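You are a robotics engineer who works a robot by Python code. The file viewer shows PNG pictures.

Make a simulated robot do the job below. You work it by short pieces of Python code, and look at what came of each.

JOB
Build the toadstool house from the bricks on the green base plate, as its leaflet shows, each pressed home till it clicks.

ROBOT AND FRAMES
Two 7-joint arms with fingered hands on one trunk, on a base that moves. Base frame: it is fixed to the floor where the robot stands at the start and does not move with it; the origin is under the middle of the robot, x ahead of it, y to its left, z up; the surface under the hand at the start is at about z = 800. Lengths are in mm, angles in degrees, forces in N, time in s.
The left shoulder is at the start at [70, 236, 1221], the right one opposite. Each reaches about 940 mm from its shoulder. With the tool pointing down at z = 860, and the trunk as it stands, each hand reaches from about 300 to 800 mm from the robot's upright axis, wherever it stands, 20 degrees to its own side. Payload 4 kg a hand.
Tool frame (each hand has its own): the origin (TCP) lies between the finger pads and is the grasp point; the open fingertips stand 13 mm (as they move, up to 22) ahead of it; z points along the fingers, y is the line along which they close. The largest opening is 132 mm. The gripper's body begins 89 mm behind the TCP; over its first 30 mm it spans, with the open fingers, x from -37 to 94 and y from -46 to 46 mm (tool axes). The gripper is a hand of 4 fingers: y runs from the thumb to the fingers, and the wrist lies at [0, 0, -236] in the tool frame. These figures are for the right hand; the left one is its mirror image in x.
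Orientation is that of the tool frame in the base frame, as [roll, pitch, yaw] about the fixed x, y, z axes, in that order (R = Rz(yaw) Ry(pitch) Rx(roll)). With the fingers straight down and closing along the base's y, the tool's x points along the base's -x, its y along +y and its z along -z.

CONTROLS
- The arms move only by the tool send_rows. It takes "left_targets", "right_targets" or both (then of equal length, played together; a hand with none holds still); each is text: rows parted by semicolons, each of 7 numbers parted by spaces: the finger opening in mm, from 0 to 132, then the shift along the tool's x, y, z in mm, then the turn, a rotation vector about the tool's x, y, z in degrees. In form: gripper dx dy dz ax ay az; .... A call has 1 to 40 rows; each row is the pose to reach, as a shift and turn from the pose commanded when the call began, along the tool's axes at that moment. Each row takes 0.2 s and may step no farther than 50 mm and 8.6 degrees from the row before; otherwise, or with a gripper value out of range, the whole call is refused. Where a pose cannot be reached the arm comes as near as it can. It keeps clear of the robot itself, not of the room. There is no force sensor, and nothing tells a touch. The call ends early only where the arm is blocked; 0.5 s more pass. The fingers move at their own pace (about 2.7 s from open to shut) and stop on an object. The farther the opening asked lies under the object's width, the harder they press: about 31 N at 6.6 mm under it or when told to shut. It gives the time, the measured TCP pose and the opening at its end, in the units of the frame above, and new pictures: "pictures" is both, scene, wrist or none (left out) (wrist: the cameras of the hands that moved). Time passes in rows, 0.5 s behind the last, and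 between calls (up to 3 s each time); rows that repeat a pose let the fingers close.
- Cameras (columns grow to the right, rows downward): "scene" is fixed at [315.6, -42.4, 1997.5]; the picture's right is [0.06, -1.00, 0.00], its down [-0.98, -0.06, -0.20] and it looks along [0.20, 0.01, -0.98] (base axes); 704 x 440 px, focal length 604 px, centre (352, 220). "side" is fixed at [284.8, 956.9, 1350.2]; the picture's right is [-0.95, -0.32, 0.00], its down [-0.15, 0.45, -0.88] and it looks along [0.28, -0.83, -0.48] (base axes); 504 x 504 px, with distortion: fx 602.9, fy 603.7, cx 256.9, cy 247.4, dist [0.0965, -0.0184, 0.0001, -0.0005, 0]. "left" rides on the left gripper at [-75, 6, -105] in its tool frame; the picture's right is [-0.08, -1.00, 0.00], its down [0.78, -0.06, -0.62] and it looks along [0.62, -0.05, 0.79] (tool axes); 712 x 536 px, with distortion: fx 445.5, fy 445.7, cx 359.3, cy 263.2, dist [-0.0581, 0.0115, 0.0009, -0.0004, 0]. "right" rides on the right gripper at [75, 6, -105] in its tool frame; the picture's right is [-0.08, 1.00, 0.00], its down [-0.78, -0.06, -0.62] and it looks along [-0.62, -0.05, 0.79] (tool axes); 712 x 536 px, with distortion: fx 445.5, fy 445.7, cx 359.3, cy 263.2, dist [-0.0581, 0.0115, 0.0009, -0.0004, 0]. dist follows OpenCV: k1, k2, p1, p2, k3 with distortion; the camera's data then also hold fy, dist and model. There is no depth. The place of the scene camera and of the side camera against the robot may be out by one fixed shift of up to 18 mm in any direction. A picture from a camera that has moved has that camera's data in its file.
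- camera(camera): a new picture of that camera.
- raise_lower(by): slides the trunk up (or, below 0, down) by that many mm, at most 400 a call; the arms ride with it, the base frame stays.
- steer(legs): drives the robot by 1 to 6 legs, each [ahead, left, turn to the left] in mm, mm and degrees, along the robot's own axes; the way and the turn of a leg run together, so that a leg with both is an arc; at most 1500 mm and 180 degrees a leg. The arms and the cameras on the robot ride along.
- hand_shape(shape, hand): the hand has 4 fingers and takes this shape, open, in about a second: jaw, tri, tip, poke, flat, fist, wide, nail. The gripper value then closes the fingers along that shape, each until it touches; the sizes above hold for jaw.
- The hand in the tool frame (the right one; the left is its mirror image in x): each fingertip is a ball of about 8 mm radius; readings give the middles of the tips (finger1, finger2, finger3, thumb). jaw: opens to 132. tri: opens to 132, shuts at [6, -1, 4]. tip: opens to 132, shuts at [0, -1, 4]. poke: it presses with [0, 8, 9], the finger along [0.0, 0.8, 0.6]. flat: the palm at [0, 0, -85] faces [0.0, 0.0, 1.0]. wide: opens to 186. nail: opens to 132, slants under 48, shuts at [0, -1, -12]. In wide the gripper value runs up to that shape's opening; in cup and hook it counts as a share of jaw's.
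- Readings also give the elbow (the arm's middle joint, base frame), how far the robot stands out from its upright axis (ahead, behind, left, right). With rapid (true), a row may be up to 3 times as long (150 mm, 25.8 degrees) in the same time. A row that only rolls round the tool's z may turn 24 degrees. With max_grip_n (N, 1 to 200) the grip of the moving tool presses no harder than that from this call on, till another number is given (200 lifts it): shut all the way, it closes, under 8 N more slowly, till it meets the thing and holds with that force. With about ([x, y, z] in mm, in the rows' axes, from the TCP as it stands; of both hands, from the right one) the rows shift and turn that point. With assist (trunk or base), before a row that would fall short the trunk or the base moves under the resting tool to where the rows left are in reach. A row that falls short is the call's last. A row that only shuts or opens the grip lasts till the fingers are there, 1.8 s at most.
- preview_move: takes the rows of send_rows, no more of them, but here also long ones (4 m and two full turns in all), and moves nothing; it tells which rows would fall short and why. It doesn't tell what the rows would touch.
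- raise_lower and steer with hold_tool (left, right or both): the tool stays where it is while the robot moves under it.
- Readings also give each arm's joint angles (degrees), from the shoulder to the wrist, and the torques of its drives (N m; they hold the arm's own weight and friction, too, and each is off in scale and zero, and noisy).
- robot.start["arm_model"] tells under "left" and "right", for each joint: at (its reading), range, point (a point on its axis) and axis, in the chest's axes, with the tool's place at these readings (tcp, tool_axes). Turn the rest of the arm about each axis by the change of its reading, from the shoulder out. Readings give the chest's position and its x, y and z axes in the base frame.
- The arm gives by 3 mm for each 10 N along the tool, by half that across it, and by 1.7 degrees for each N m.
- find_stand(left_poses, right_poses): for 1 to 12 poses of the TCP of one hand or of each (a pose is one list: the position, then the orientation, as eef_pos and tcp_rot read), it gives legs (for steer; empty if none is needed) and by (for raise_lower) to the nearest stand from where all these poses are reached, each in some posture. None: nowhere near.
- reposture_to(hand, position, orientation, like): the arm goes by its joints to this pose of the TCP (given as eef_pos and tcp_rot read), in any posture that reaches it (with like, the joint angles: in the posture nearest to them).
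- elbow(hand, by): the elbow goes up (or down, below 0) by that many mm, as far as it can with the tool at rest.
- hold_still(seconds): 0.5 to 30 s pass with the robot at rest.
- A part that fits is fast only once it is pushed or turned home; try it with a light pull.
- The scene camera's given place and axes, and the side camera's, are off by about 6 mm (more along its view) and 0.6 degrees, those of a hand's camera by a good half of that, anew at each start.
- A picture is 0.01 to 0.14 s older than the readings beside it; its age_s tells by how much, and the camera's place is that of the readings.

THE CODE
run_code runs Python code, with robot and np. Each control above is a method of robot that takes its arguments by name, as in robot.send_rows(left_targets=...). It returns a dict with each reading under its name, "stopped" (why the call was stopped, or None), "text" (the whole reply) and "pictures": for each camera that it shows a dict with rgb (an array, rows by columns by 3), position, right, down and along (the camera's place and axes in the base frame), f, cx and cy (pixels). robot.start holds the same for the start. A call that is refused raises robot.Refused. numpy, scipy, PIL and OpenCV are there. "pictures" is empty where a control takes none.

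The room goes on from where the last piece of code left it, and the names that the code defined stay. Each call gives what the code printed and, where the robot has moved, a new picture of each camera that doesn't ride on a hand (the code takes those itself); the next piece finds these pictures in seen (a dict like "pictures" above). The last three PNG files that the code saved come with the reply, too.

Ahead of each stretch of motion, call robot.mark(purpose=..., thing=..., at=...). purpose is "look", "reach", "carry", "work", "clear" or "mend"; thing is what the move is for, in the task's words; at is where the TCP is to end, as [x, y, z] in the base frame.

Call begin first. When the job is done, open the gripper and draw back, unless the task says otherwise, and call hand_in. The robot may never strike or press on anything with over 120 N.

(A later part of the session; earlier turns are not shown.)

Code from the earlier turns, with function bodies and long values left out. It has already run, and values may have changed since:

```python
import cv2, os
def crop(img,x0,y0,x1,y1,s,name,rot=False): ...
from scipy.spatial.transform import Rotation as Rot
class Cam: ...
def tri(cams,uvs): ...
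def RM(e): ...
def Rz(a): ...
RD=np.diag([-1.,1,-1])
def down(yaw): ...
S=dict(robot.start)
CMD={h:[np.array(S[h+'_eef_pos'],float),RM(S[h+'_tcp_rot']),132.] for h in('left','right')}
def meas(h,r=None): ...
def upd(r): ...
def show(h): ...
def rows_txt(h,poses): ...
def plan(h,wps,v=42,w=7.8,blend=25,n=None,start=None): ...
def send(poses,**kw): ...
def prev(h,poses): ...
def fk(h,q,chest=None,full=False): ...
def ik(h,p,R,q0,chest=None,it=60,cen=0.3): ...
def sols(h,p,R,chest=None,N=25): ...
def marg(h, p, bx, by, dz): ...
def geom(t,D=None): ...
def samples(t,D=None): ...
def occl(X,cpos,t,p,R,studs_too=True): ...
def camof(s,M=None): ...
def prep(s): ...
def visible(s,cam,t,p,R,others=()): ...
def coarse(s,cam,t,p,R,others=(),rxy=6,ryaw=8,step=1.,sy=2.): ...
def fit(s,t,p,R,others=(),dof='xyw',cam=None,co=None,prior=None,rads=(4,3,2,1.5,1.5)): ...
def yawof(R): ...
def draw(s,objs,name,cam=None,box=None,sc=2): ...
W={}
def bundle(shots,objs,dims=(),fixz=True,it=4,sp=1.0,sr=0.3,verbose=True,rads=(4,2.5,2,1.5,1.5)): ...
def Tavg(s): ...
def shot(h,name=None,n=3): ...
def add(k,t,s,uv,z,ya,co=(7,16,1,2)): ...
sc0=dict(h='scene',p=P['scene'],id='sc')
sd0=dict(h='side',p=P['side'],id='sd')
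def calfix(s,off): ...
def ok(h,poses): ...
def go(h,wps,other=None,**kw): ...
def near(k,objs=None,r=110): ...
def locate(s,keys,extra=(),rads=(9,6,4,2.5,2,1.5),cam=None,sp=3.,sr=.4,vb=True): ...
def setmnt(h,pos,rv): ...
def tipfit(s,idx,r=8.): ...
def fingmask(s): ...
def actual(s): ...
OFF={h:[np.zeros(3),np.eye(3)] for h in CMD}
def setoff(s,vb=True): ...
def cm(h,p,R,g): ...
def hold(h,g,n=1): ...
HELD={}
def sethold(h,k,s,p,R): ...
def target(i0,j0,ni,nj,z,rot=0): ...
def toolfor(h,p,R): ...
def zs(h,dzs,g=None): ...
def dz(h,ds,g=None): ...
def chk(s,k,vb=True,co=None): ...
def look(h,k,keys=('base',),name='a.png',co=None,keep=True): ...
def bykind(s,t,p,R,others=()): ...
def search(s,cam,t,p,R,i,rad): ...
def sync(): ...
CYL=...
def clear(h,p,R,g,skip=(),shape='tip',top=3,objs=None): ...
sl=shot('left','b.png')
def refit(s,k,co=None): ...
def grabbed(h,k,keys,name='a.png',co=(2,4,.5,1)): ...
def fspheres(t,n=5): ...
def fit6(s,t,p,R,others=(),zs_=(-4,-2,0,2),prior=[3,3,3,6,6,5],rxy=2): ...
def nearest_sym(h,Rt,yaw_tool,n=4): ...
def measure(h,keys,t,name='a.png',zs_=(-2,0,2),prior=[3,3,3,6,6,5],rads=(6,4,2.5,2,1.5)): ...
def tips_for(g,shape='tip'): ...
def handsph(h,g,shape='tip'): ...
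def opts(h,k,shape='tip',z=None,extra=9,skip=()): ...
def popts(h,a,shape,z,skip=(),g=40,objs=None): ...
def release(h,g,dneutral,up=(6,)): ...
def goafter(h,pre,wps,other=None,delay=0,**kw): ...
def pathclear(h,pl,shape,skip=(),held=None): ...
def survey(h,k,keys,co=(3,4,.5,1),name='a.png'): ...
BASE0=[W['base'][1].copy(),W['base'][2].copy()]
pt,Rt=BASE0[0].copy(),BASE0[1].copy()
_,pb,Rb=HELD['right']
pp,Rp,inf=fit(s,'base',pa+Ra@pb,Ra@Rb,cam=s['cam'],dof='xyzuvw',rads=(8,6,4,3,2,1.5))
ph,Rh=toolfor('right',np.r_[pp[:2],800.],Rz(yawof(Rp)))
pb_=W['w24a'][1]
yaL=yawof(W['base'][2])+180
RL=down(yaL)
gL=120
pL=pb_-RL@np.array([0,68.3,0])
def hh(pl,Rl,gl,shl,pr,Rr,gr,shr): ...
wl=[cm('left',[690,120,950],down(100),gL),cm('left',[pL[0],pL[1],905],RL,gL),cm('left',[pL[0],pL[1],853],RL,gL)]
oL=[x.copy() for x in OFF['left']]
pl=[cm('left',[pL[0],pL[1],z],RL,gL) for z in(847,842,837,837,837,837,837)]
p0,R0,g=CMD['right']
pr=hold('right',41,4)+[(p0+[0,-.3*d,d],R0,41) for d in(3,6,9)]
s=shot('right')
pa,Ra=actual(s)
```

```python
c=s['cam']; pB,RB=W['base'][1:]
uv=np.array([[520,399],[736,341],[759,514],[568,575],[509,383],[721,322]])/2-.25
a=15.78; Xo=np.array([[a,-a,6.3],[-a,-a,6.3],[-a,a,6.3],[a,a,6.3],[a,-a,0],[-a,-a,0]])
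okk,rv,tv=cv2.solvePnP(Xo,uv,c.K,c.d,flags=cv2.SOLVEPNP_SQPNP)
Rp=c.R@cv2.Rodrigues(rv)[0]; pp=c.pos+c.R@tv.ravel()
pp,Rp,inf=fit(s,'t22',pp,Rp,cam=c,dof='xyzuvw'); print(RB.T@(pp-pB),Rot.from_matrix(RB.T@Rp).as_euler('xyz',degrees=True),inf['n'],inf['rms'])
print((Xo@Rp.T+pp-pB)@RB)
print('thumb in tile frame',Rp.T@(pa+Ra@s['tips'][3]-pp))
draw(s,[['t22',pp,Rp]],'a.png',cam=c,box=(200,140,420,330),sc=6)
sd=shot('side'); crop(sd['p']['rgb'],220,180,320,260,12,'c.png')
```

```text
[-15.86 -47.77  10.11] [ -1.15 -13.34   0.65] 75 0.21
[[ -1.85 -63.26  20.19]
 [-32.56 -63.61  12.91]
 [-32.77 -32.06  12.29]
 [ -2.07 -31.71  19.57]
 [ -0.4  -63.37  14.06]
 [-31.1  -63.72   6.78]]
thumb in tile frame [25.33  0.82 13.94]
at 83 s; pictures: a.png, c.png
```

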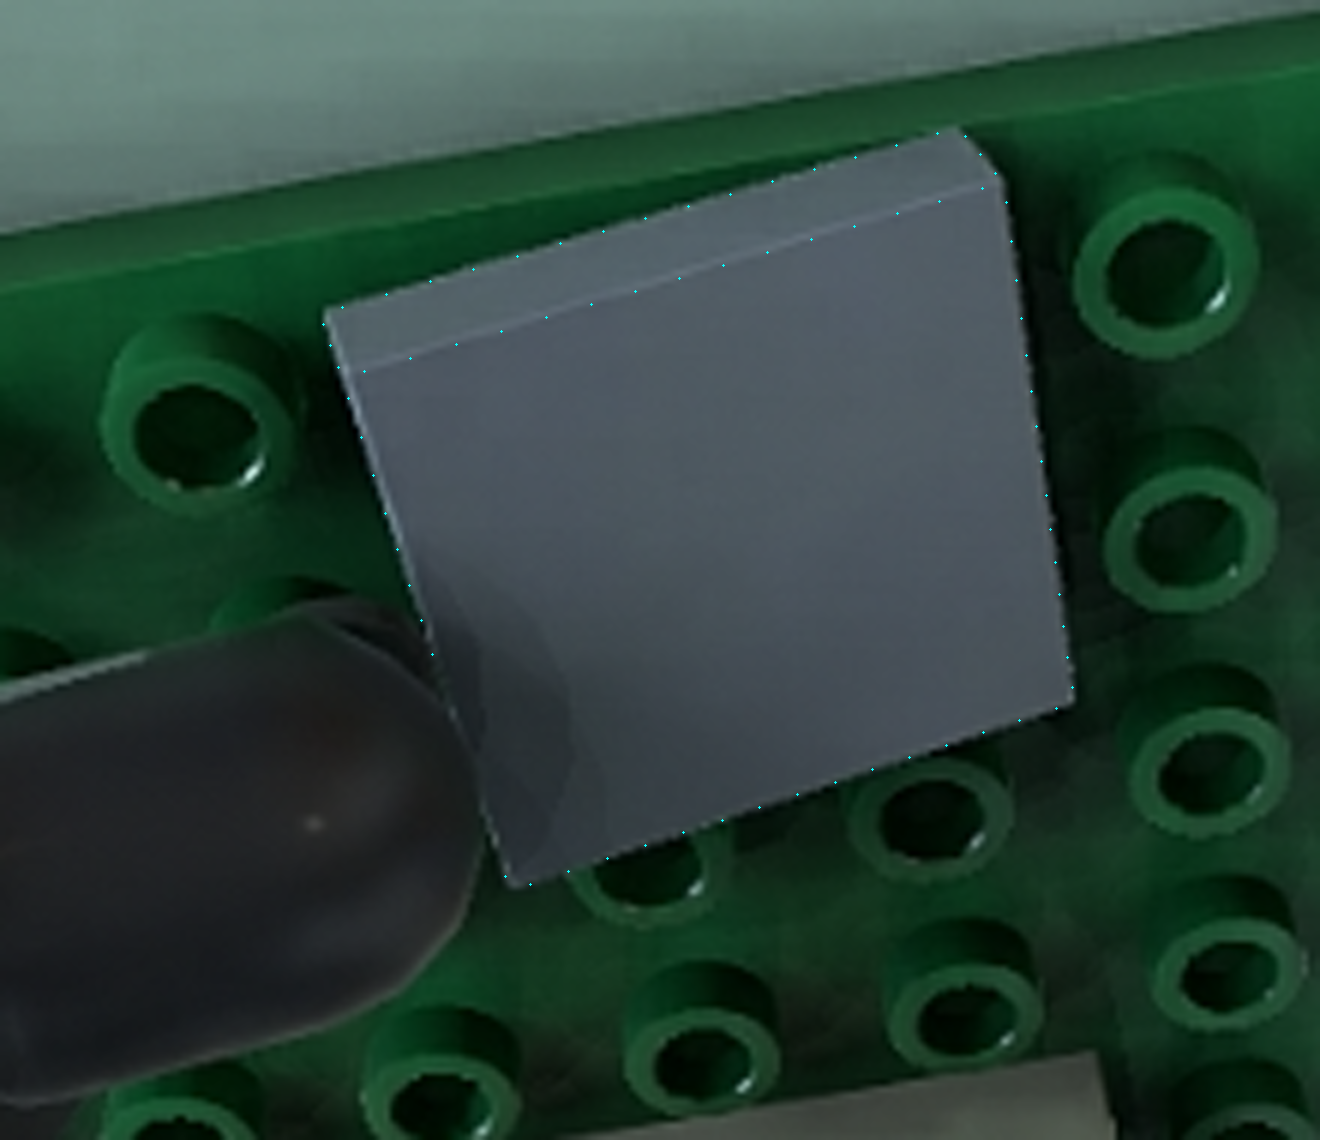

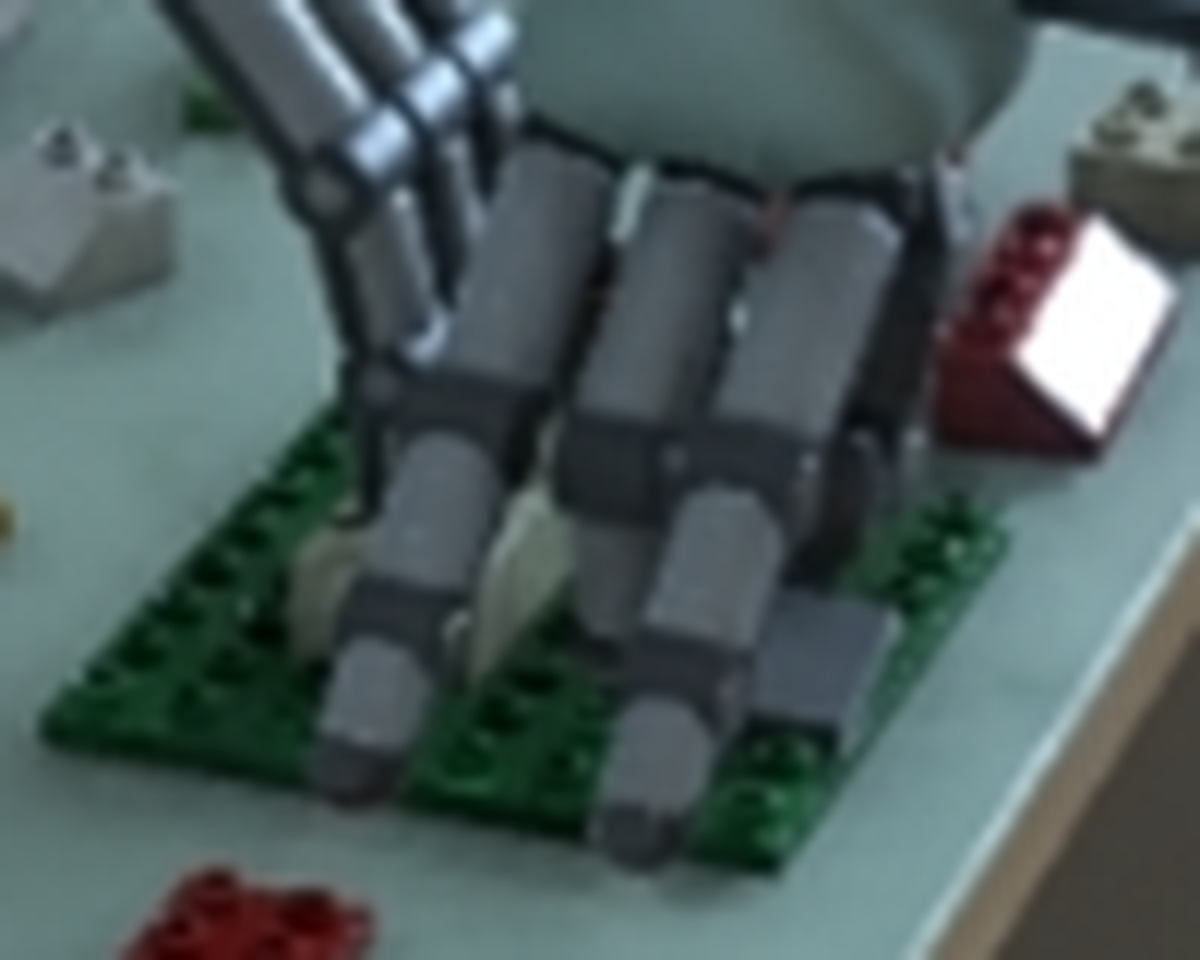

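```python
OFF['right']=[np.array([-1.2,1.0,-.3]),Rot.from_rotvec([.16,0,.15],degrees=True).as_matrix()]
p0,R0,g=CMD['right']
robot.mark(purpose='mend',thing='grey 2x2 tile (free the nail, press the tile home again)',at=[557,-38,812])
r=send({'right':[(p0+[0,-4,.5],R0,41),(p0+[0,-7,4],R0,41),(p0+[0,-6,9],R0,41)]})
s=shot('right'); locate(s,['yel','r22','rs4a','rs4b','p1']); setoff(s); refit(s,'base',co=(4,2,.5,.5))
locate(s,['base','w24a'],cam=s['cam']); setoff(s); pa,Ra=actual(s); pB2,RB2=W['base'][1:]
pp,Rp=pB2+RB2@RB.T@(pp-pB),RB2@RB.T@Rp; pB,RB=pB2,RB2
pp,Rp,inf=fit(s,'t22',pp,Rp,cam=s['cam'],dof='xyzuvw',rads=(10,7,4,3,2,1.5)); print(RB.T@(pp-pB),Rot.from_matrix(RB.T@Rp).as_euler('xyz',degrees=True),inf['n'],inf['rms'])
draw(s,[W['base'],['t22',pp,Rp]],'a.png',cam=s['cam'])
```

```text
right t 84.4 pos [559.4 -54.6 830.4] err [0.87 1.08 0.82] rot err [-0.21 -0.02 -0.14] grip 40.6 stopped None
locate n 322 / 461 rms 0.45 shift [ 0.11 -0.86 -0.36 -0.01 -0.02 -0.07] mount [  75.12    6.02 -104.93] [-0.04 -0.03  0.05]
actual [558.47 -55.79 829.61] cmd-actual [ 0.06  0.1  -0.03] [0.23 0.05 0.19]
base moved [-0.04 -1.55  0.  ] 1.31 916 0.47
locate n 1123 / 1364 rms 0.48 shift [-0.01 -0.07  0.29  0.03  0.06  0.01] mount [  75.12    5.98 -105.22] [-0.07  0.03  0.05]
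actual [558.37 -55.79 829.82] cmd-actual [ 0.16  0.1  -0.24] [ 0.2  -0.    0.18]
[-15.82 -48.2   10.76] [ -1.69 -12.84   0.67] 81 0.22
at 84 s; pictures: scene, side, a.png
```

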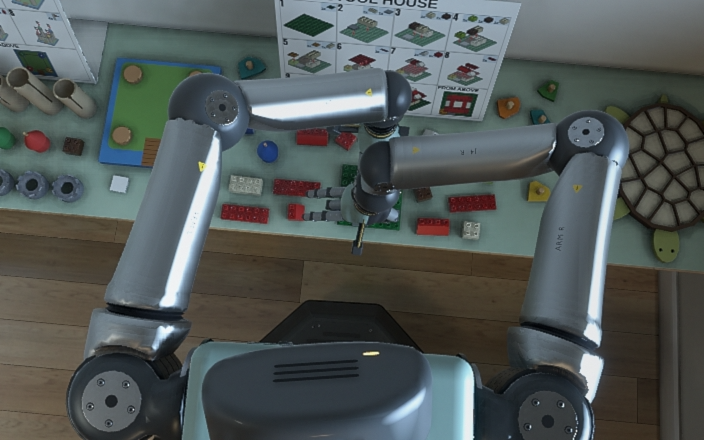

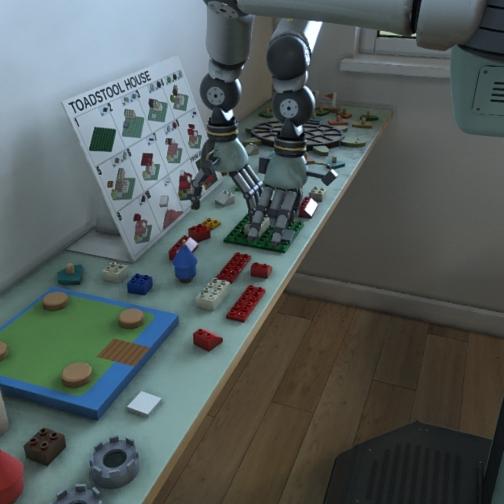

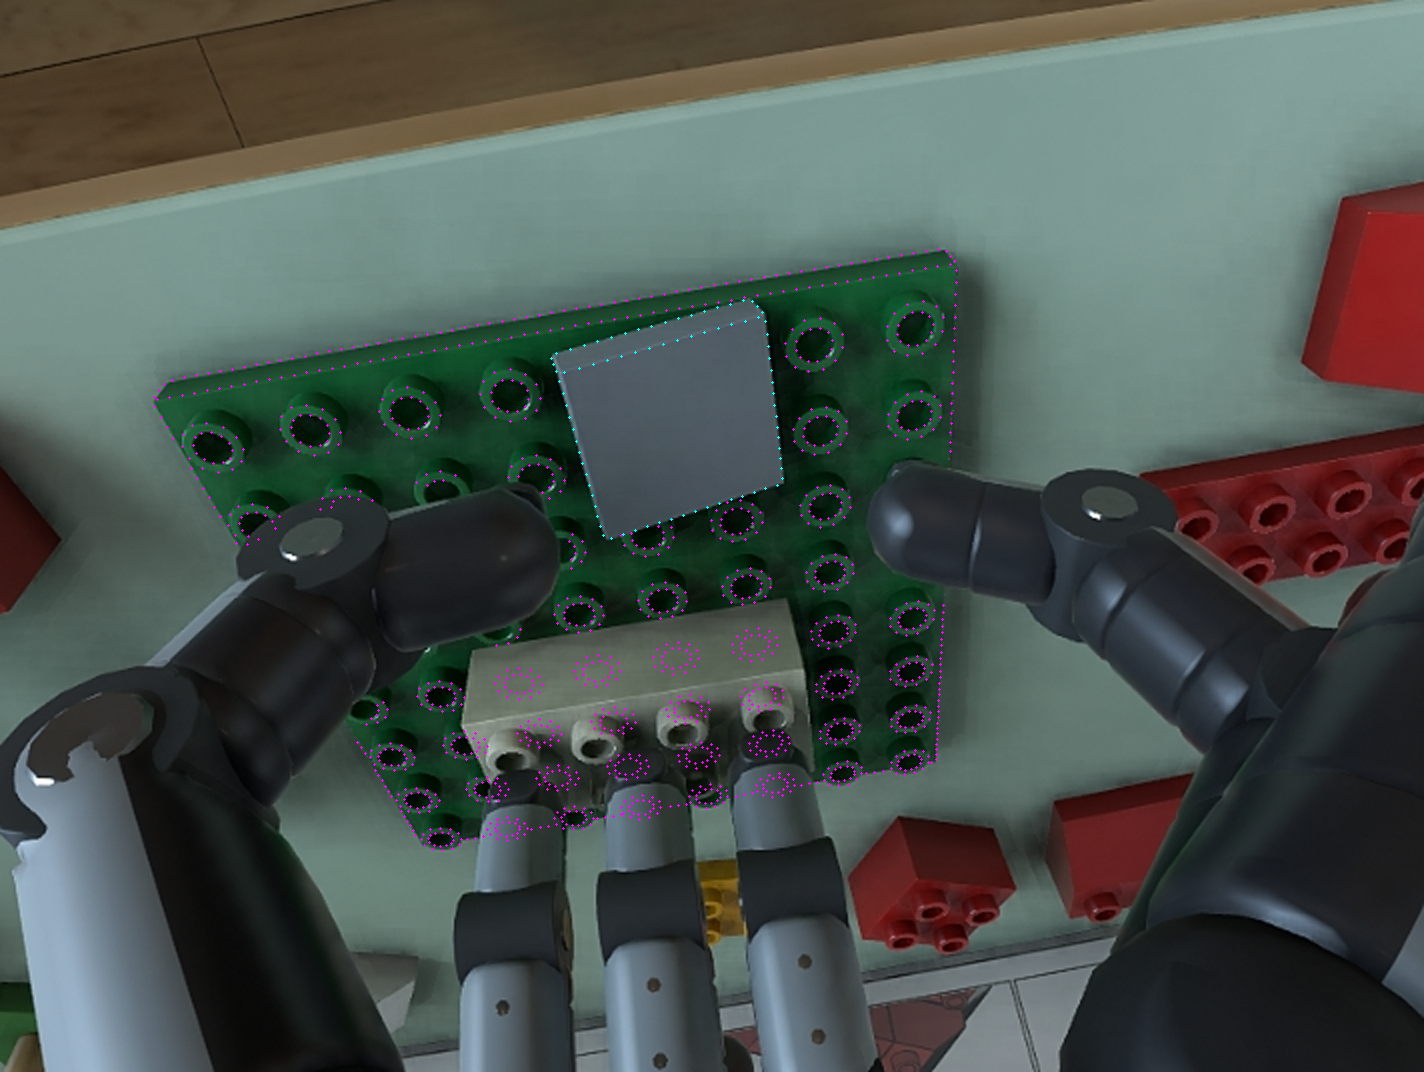

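```python
pt,Rt=target(2,0,2,2,6.4)
Rh=Ra.copy(); th=np.array([0,-31.6,-11.2])
def at_thumb(x,y,z): return cm('right',pB+RB@np.array([x,y,z])-Rh@th,Rh,41)
pl=[at_thumb(-3,-48,38),at_thumb(-10,-48,34),at_thumb(-10,-48,28),at_thumb(-10,-48,23),at_thumb(-10,-48,18.5),at_thumb(-10,-48,14.5)]
print([hh(np.r_[pL[:2],841],RL,120,'jaw',p,R,41,'nail')[0] for p,R,g in pl]); print(clear('right',at_thumb(-10,-48,22)[0],Rh,41,skip=['gtile'],shape='nail'))
r=send({'right':pl})
s,p2,R2=look('right','gtile',keys=('base','w24a'))
```

```text
[np.float64(32.1), np.float64(30.3), np.float64(27.4), np.float64(25.1), np.float64(23.4), np.float64(21.9)]
[(2.4, 'base', 'th'), (4.8, 'rs2a', 'f1'), (11.4, 'p1', 'f3')]
right t 86.1 pos [558.3 -35.8 811.5] err [-0.55 -1.96  5.12] rot err [-0.92 -0.16 -0.15] grip 41.5 stopped None
locate n 1022 / 1163 rms 0.51 shift [ 0.67 -0.57 -0.06  0.17  0.   -0.08] mount [  74.59    6.38 -105.18] [-0.21  0.01  0.07]
actual [559.18 -35.59 811.32] cmd-actual [-0.33  1.75 -4.94] [0.72 0.08 0.18]
force ~ 16 N tips [  0.2  29.1 -10.2   0.3 -30.2 -14.5] tq [15.87, -2.05, 5.38, 0.49, 1.17, 0.17, 0.09]
gtile rel target [0.06 0.53 0.  ] rot [0.48 2.45 0.08] 57 0.31
at 86 s; pictures: scene, side, a.png
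```

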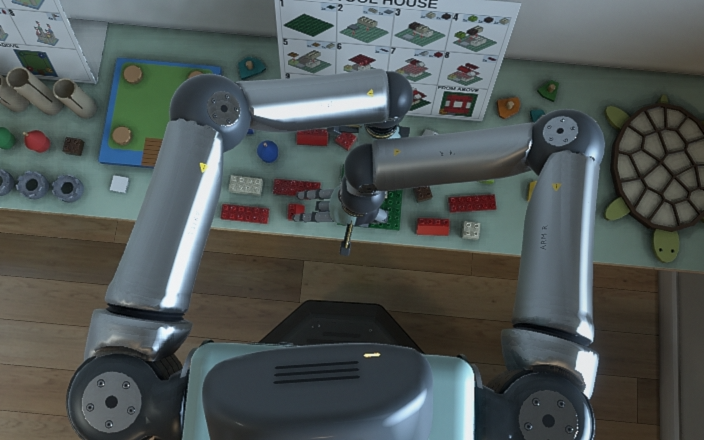

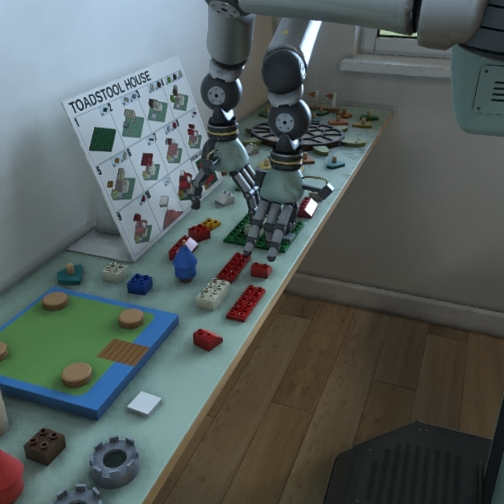

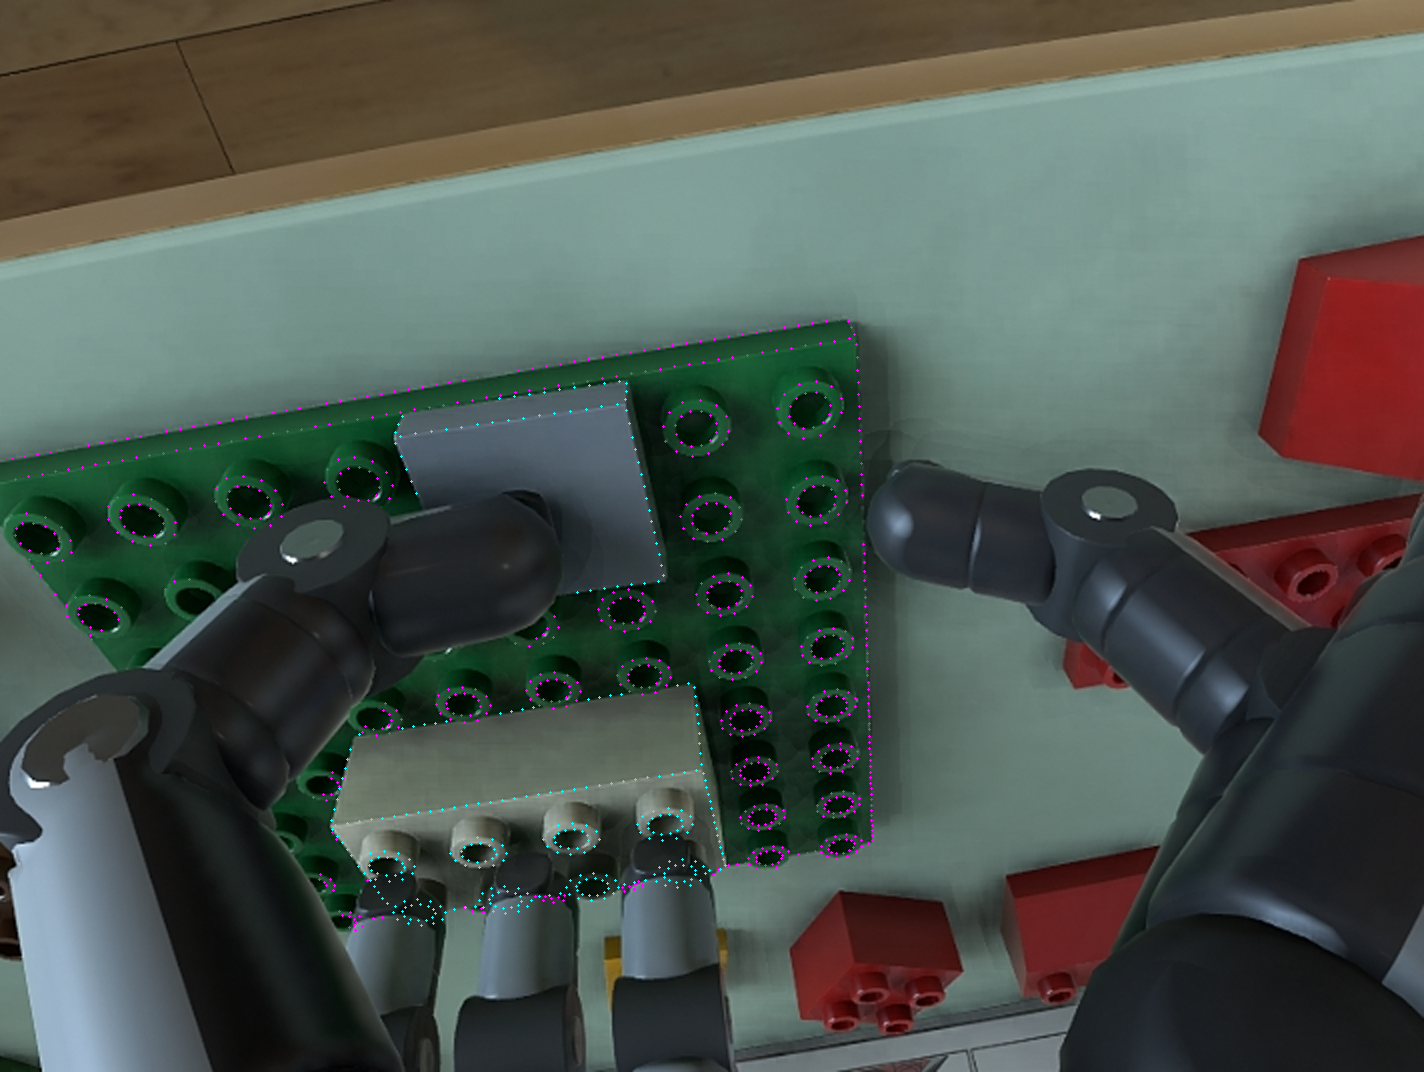

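```python
Rh=Rot.from_rotvec(RB@np.array([0,4.,0]),degrees=True).as_matrix()@Rh
print(Rot.from_matrix(Rh@RD).as_rotvec(degrees=True),clear('right',at_thumb(-16,-48,18)[0],Rh,41,skip=['gtile','base'],shape='nail'))
pl=[at_thumb(-10,-48.5,24),at_thumb(-16.5,-48.5,25),at_thumb(-16.5,-48.5,20),at_thumb(-16.5,-48.5,15),at_thumb(-16.5,-48.5,10)]
r=send({'right':pl})
s,p2,R2=look('right','gtile',keys=('base','w24a'))
```

```text
[ 9.88 -0.89 -4.73] [(5.2, 'rs2a', 'f1'), (15.5, 'p1', 'f3'), (38.2, 'w24a', 'th')]
right t 87.6 pos [560.9 -27.7 813.1] err [ 2.32 -0.84  8.93] rot err [-0.82 -0.17 -0.31] grip 41.4 stopped None
locate n 905 / 1026 rms 0.52 shift [-0.92 -1.42 -0.87  0.18 -0.03 -0.01] mount [  76.11    5.29 -104.59] [-0.24 -0.02 -0.01]
actual [559.36 -28.2  811.2 ] cmd-actual [-0.78  1.34 -7.04] [0.65 0.21 0.2 ]
force ~ 23 N tips [  0.2  29.1 -10.2   0.7 -28.7 -15.4] tq [13.53, -1.72, 4.21, -0.37, 1.18, 0.05, 0.12]
gtile rel target [-0.    0.54 -0.38] rot [ 0.68 -0.12  0.55] 42 0.54
at 88 s; pictures: scene, side, a.png
```

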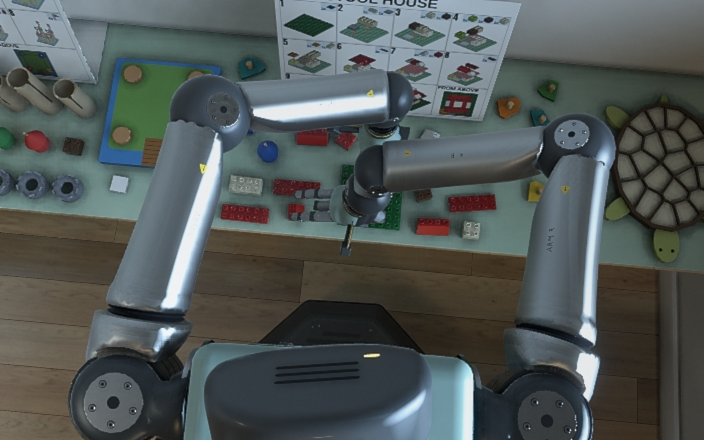

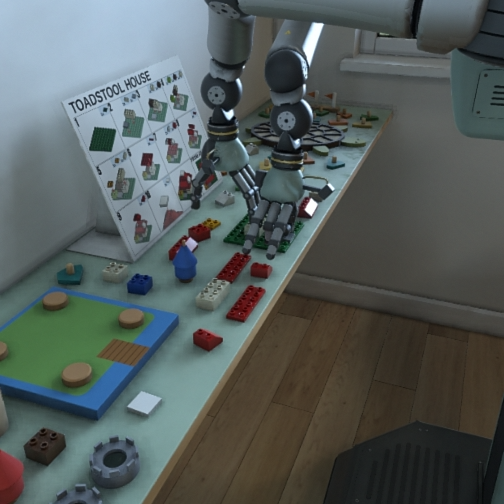

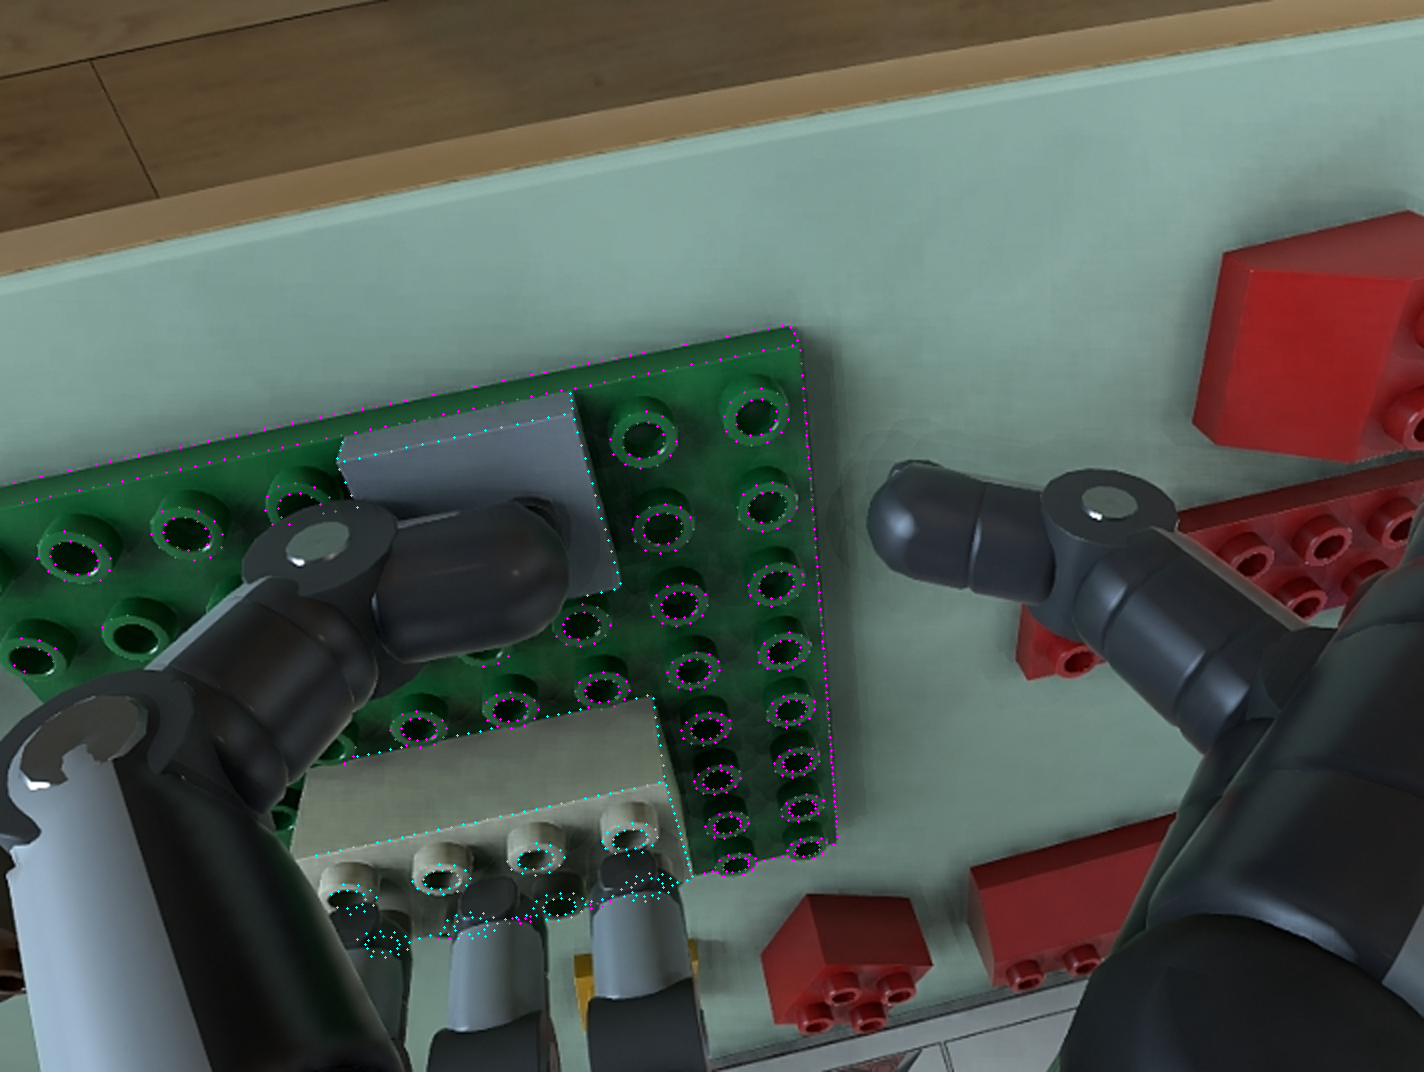

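```python
cl=sl['cam']; cs=sc0['cam']; cd=sd0['cam']
print('red tip',tri([cl,cs],[(694,205),(24.5,133.5)]))
print('red base',cl.back((640,160),810),cs.back((40,143),810))
print('grey1',tri([cl,cs,cd],[(570,18),(67.5,188),(114,459)]),'grey2',tri([cl,cs],[(692,20),(32,184.5)]))
print('tube1 base',cs.back((86,108),800),cl.back((600,256),800),'top',[cs.back((63.5,88),z)[0] for z in(880,900,920)])
print('tube2 base',cs.back((52,105),800),cl.back((685,255),800),'top',[cs.back((17.5,77),z)[0] for z in(900,930,950)])
print('pegs',cl.back((395,215),826),cl.back((392,346),826),'castle',cl.back([(462,125),(437,366)],815))
for k in('br_b','wtile','rs2b'): refit(sl,k)
print(W['br_b'][1],yawof(W['br_b'][2]))
```

```text
red tip [672.35 610.89 872.61]
red base [[673.06 610.8  810.  ]] [[673.27 611.75 810.  ]]
grey1 [580.55 538.81 816.62] grey2 [583.94 611.93 814.34]
tube1 base [[758.96 532.67 800.  ]] [[763.39 610.57 800.  ]] top [array([768.91, 544.84, 880.  ]), array([761.  , 534.36, 900.  ]), array([753.09, 523.88, 920.  ])]
tube2 base [[761.06 605.22 800.  ]] [[766.61 683.92 800.  ]] top [array([778.  , 627.43, 900.  ]), array([765.68, 609.2 , 930.  ]), array([757.46, 597.05, 950.  ])]
pegs [[698.26 439.64 826.  ]] [[832.32 435.27 826.  ]] castle [[640.5  483.91 815.  ]
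 [875.69 478.27 815.  ]]
br_b moved [0.14 0.04 0.  ] 2.23 184 0.37
wtile moved [-0.14 -0.02  0.  ] 1.31 73 0.45
rs2b moved [-0.03 -0.04  0.  ] -0.49 144 0.37
[671.18 543.03 800.  ] -95.49138399457824
at 88 s; pictures: none, as the robot has not moved
```

```python
CYL=[c for c in CYL if c[0] not in('redtower','grey','tube','peg','tower')]
for n,x,y in(('redtower',673,611),('tower',679,135.5)): CYL+=[(n,x,y,21.5,842),(n,x,y,13,858),(n,x,y,6,879)]
CYL+=[('grey',581,539,29,830),('grey',584,612,29,830),('tube',760,533,21.5,905),('tube',763,608,21.5,938),('peg',698,440,19,827),('peg',832,435,19,827),('peg',693,302,19,827),('peg',828,299,19,827)]
qL=np.array(S['left_joint angles'])
for k in('br_b','w22b','w24b','p1','p2','wtile','rs4a','base'):
    q,e,m,el=ik('left',W[k][1]+[0,0,22],down(90),qL,it=120); print(k,q.round(),round(e,1),round(m))
qR=np.array(S['right_joint angles'])
for k in('br_a','lime','yel','p3','ws1','ws2','r22','base'):
    q,e,m,el=ik('right',W[k][1]+[0,0,22],down(0),qR,it=120); print(k,q.round(),round(e,1),round(m))
print(qL,qR)
opts('left','br_b','jaw',extra=7); opts('left','w22b','jaw',extra=7); opts('left','w22b','tip',extra=7)
```

```text
br_b [  81.   64. -104.   64.  -69.    6.  -88.] 0.0 15
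w22b [  86.   20. -111.   59.  -69.    8.  -49.] 0.0 15
w24b [  87.   42. -112.  110.  -68.  -10.  -24.] 0.0 16
p1 [  89.   25. -114.  105.  -67.   -7.  -11.] 0.0 17
p2 [  86.   46. -113.  121.  -69.  -15.  -17.] 0.0 15
wtile [  78.   74. -100.   98.  -69.   -6.  -67.] 0.0 15
rs4a [  88.   15. -112.   78.  -67.    3.  -26.] 0.0 17
base [  89.    1. -113.   91.  -67.   -2.    0.] 0.0 17
br_a [  88.   33. -113.  107.  -67.   -8.   73.] 0.0 17
lime [  87.   47. -110.   98.  -68.   -5.   50.] 0.0 16
yel [  88.    9. -112.   74.  -67.    4.   66.] 0.0 17
p3 [  86.   50. -111.  112.  -69.  -11.   60.] 0.0 15
ws1 [  87.   25. -111.   79.  -68.    2.   56.] 0.0 16
ws2 [  82.   37. -110.   36.  -70.   16.    3.] 0.0 14
r22 [  87.    1. -112.   67.  -68.    6.   68.] 0.0 16
base [  89.   16. -114.  102.  -66.   -6.   86.] 0.0 18
[  96.    -5.7 -122.7   74.6  -59.3   15.2  -11. ] [  87.7   15.6 -115.8  110.9  -56.5  -13.3   96.1]
br_b left jaw rel 0 yaw -95 [(4.4, 'tube', 'f2'), (11.2, 'grey', 'th'), (25.9, 'redtower', 'f1')]
br_b left jaw rel 90 yaw -5 [(-6.1, 'redtower', 'f2'), (-4.4, 'redtower', 'f2'), (-1.1, 'redtower', 'f2')]
br_b left jaw rel 180 yaw 85 [(-2.8, 'tube', 'th'), (11.1, 'grey', 'f1'), (20.9, 'redtower', 'f3')]
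br_b left jaw rel 270 yaw 175 [(-8.4, 'redtower', 'th'), (-7.9, 'redtower', 'th'), (-7.1, 'redtower', 'th')]
w22b left jaw rel 0 yaw -88 [(4.1, 'blue', 'th'), (4.2, 'puz', 'f1'), (8.5, 'knob', 'f1')]
w22b left jaw rel 90 yaw 2 [(-0.2, 'leaflet', 'th'), (10.5, 'puz', 'f3'), (11.2, 'blue', 'f1')]
w22b left jaw rel 180 yaw 92 [(2.3, 'blue', 'f3'), (6.4, 'puz', 'th'), (12.8, 'knob', 'th')]
w22b left jaw rel 270 yaw 182 [(-11.7, 'leaflet', 'f1'), (28.4, 'puz', 'f1'), (32.6, 'blue', 'f3')]
w22b left tip rel 0 yaw -88 [(-0.7, 'knob', 'f1'), (3.5, 'puz', 'f1'), (3.7, 'blue', 'th')]
w22b left tip rel 90 yaw 2 [(-0.4, 'leaflet', 'th'), (0.5, 'castle', 'f1'), (2.8, 'peg', 'f3')]
w22b left tip rel 180 yaw 92 [(-8.1, 'tower', 'f1'), (-2.2, 'tower', 'f1'), (4.5, 'blue', 'f2')]
w22b left tip rel 270 yaw 182 [(-12.2, 'leaflet', 'f1'), (32.2, 'puz', 'th'), (32.8, 'rs4a', 'f3')]
at 88 s; pictures: none, as the robot has not moved
```

```python
t,p,R=W['br_a']; Rg=down(yawof(R)); pg=p+Rg@np.array([0,1.,0])
robot.mark(purpose='reach',thing='brown 2x2 brick',at=[float(pg[0]),float(pg[1]),813.7])
OFF['left']=oL
pL0,RL0,_=CMD['left']; p0,R0,_=CMD['right']
plL=plan('left',[(pL0+[0,0,75],RL0,100),((680,120,950),down(120),80),((650,330,990),down(200),60),((655,480,985),down(264.5),50)],blend=20)
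plR=hold('right',41,0)+plan('right',[(np.r_[p0[:2],850],R0,41),cm('right',[560,-110,862],down(-15),41),cm('right',[pg[0],pg[1],856],Rg,41),cm('right',[pg[0],pg[1],836],Rg,41)],blend=15)
n=max(len(plL),len(plR)); print(len(plL),len(plR))
print([float(hh(*plL[min(i,len(plL)-1)],'jaw',*plR[min(i,len(plR)-1)],'nail')[0]) for i in range(12)])
pathclear('right',plR[2:],'nail'); pathclear('left',plL[2:],'jaw')
ok('left',plL); ok('right',plR)
r=send({'left':plL,'right':plR})
s=survey('right','br_a',['br_a','ws1','yel','r22','p3','lime'])
sl2=shot('left','b.png')
```

```text
27 13
[25.3, 21.6, 15.5, 14.1, 38.0, 74.9, 116.3, 151.1, 184.0, 203.1, 222.9, 245.9]
path clearance (14.9, 'ws1', 'f3', array([ 619., -183.,  836.]))
path clearance (67.2, 'tower', 'th', array([680., 109., 948.]))
Traceback (most recent call last):
  File "code61", line 11, in <module>
    ok('left',plL); ok('right',plR)
                    ~~^^^^^^^^^^^^^
  File "code14", line 8, in ok
    if 'fall short' in t and 'no row' not in t: raise Exception(t)
                                                ^^^^^^^^^^^^^^^^^^
Exception: right hand would fall short: row 8, 9, 10, 11, 12, 13 (row 8: the arm would meet the other arm; short by 6.0 mm and 4.0 degrees; another posture of the arm reaches the last pose; with assist the robot looks for a place from which the rows are in reach)
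at 88 s; pictures: scene, side
```

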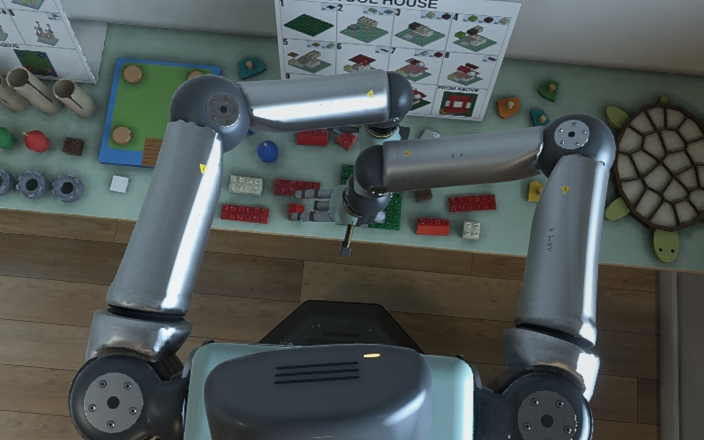

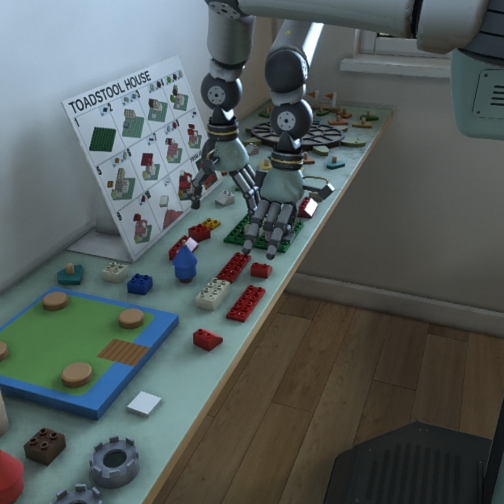

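```python
def okk_(d):
    n=max(len(v) for v in d.values()); d={h:v+[v[-1]]*(n-len(v)) for h,v in d.items()}
    t=robot.preview_move(**{h+'_targets':rows_txt(h,v) for h,v in d.items()})['text']
    if 'fall short' in t: raise Exception(t)
def run(d,**kw): okk_(d); return send(d,**kw)
plR=plan('right',[(np.r_[p0[:2],850],R0,41),cm('right',[555,-110,862],down(-15),41),cm('right',[pg[0],pg[1],856],Rg,41),cm('right',[pg[0],pg[1],836],Rg,41)],blend=15,n=20)
print([float(hh(*plL[min(i,len(plL)-1)],'jaw',*plR[min(i,len(plR)-1)],'nail')[0]) for i in range(12)])
r=run({'left':plL,'right':plR})
s=survey('right','br_a',['br_a','ws1','yel','r22','p3','lime'])
sl2=shot('left','b.png')
```

```text
[23.0, 21.3, 19.2, 20.8, 33.5, 65.5, 104.5, 130.3, 149.1, 171.7, 197.3, 225.6]
left t 94.1 pos [651.3 480.7 984.3] err [-3.7  0.7 -0.7] rot err [-0.08  0.21 -0.1 ] grip 50.1 stopped None
right t 94.1 pos [ 619.3 -183.2  836.4] err [ 0.56 -0.51  0.64] rot err [-0.16 -0.09 -0.11] grip 40.5 stopped None
locate n 750 / 784 rms 0.45 shift [ 0.27  0.7  -0.31  0.11 -0.06  0.11] mount [  75.87    7.38 -104.89] [-0.14  0.08 -0.13]
actual [ 619.64 -182.68  835.82] cmd-actual [-0.9  -0.02 -0.06] [0.08 0.08 0.01]
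br_a moved [ 0.04 -0.01  0.  ] 0.18 174 0.47
[ 23.1 102.7 -12.7   0.2  29.1 -10.2 -23.7 102.7 -12.7   0.3 -30.7 -12.4]
at 94 s; pictures: scene, side, a.png, b.png
```

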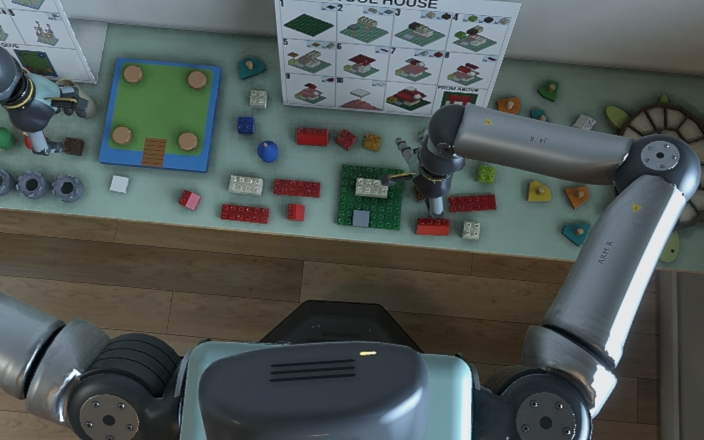

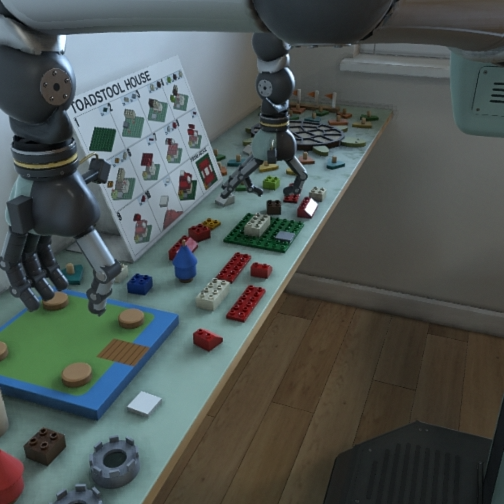

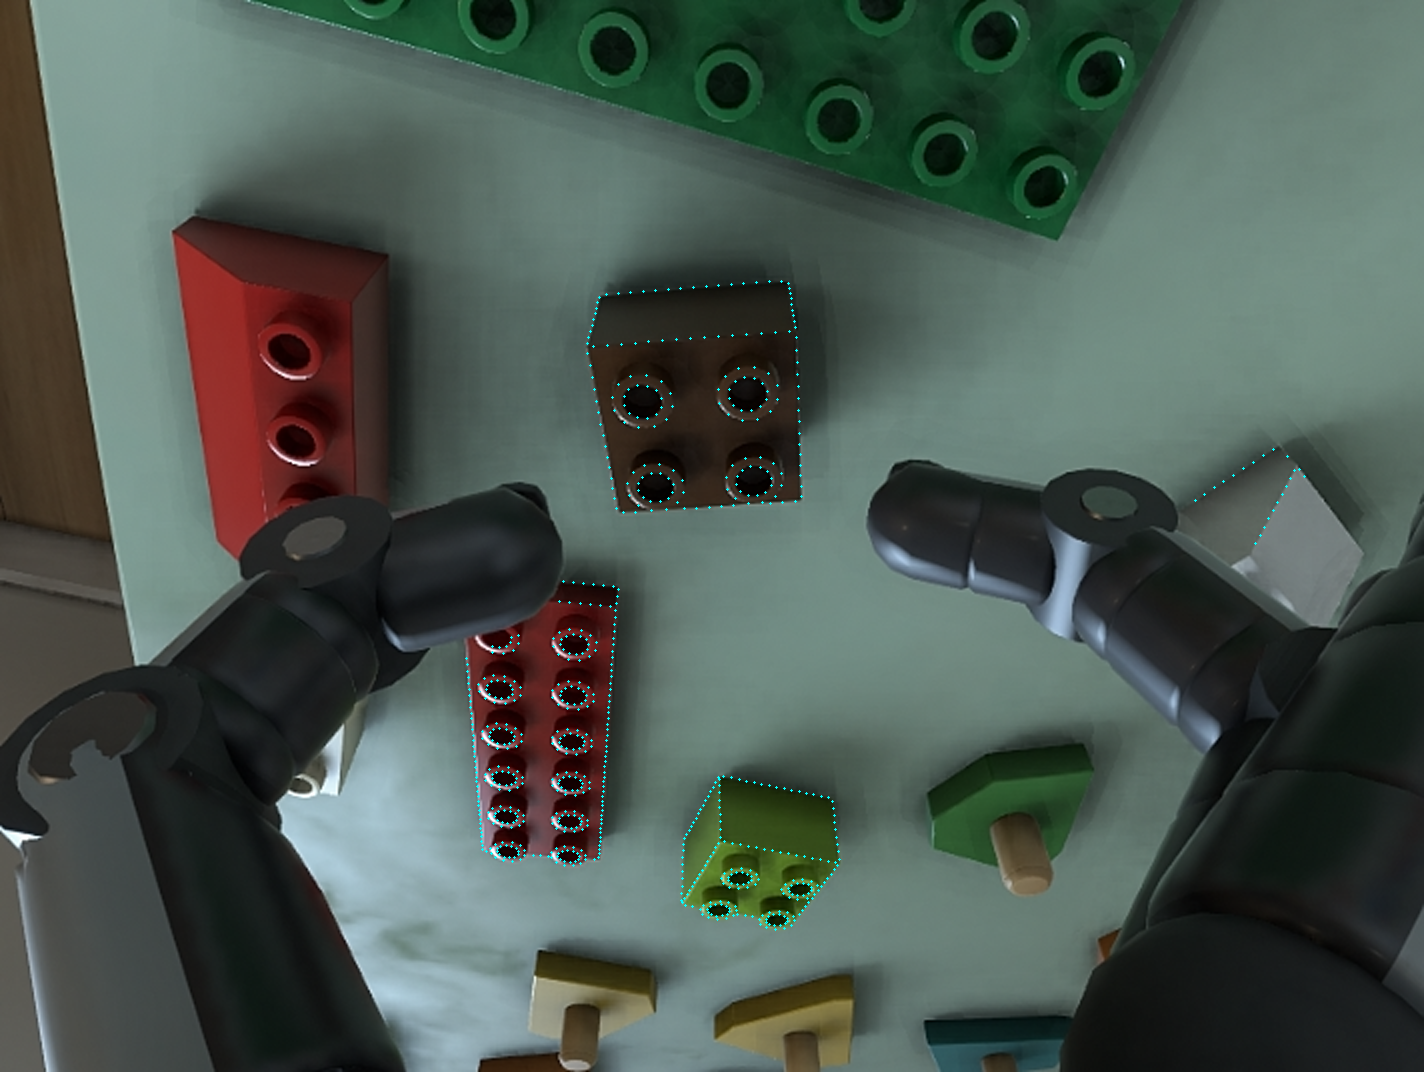

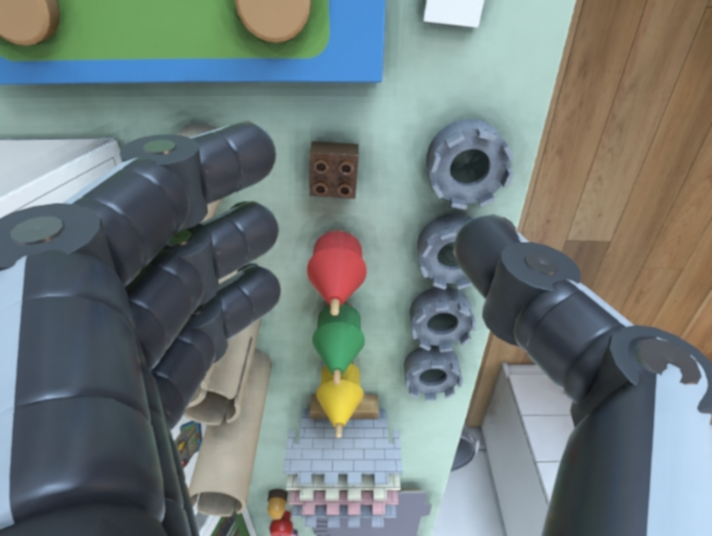

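```python
t,p,R=W['br_a']; Rg=down(yawof(R)); pg=p+Rg@np.array([0,1.2,0])
print(clear('right',pg+[0,0,13],Rg,41,skip=['br_a'],shape='nail'))
pl=[cm('right',pg+[0,0,z],Rg,41) for z in(28,19,14,13)]
pl+=[(pl[-1][0],pl[-1][1],0)]*3
r=send({'right':pl},max_grip_n=6)
robot.mark(purpose='carry',thing='brown 2x2 brick',at=[588,-62,821])
r=send({'right':dz('right',[4,12])})
s=shot('right'); locate(s,['ws1','p3','lime','base','rs4b']); setoff(s); pa,Ra=actual(s)
p2,R2,inf=fit6(s,'b22',p+[0,0,11],R,zs_=(-4,-2,0,2)); print(p2,inf['n'],inf['rms'],s['tips'].ravel()); sethold('right','br_a',s,p2,R2)
draw(s,[['b22',p2,R2]],'a.png',cam=s['cam'])
```

```text
[(3.3, 'ws1', 'f3'), (5.8, 'rs4b', 'th'), (21.6, 'base', 'f1')]
right t 96.8 pos [ 618.3 -184.2  813.7] err [ 0.4  -1.45  0.76] rot err [-0.04 -0.18 -0.11] grip 23.1 stopped None
right t 97.7 pos [ 618.6 -183.1  825.3] err [ 0.7  -0.35  0.36] rot err [-0.08 -0.08 -0.11] grip 22.8 stopped None
locate n 986 / 1051 rms 0.51 shift [-0.03  0.04 -0.21  0.12 -0.16  0.07] mount [  75.35    6.88 -104.99] [-0.24  0.06 -0.09]
actual [ 618.13 -183.36  825.2 ] cmd-actual [-0.23  0.61 -0.26] [-0.07  0.16  0.03]
[ 615.78 -184.09  810.77] 148 0.37 [ 22.8  78.9   2.4   0.8  18.1 -10.6 -23.4  84.4   0.8  -0.6 -24.4 -12. ]
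in hand [ 0.04 -2.49 14.43] tilt/yaw [-0.36 -0.36 -0.16]
at 98 s; pictures: scene, side, a.png
```

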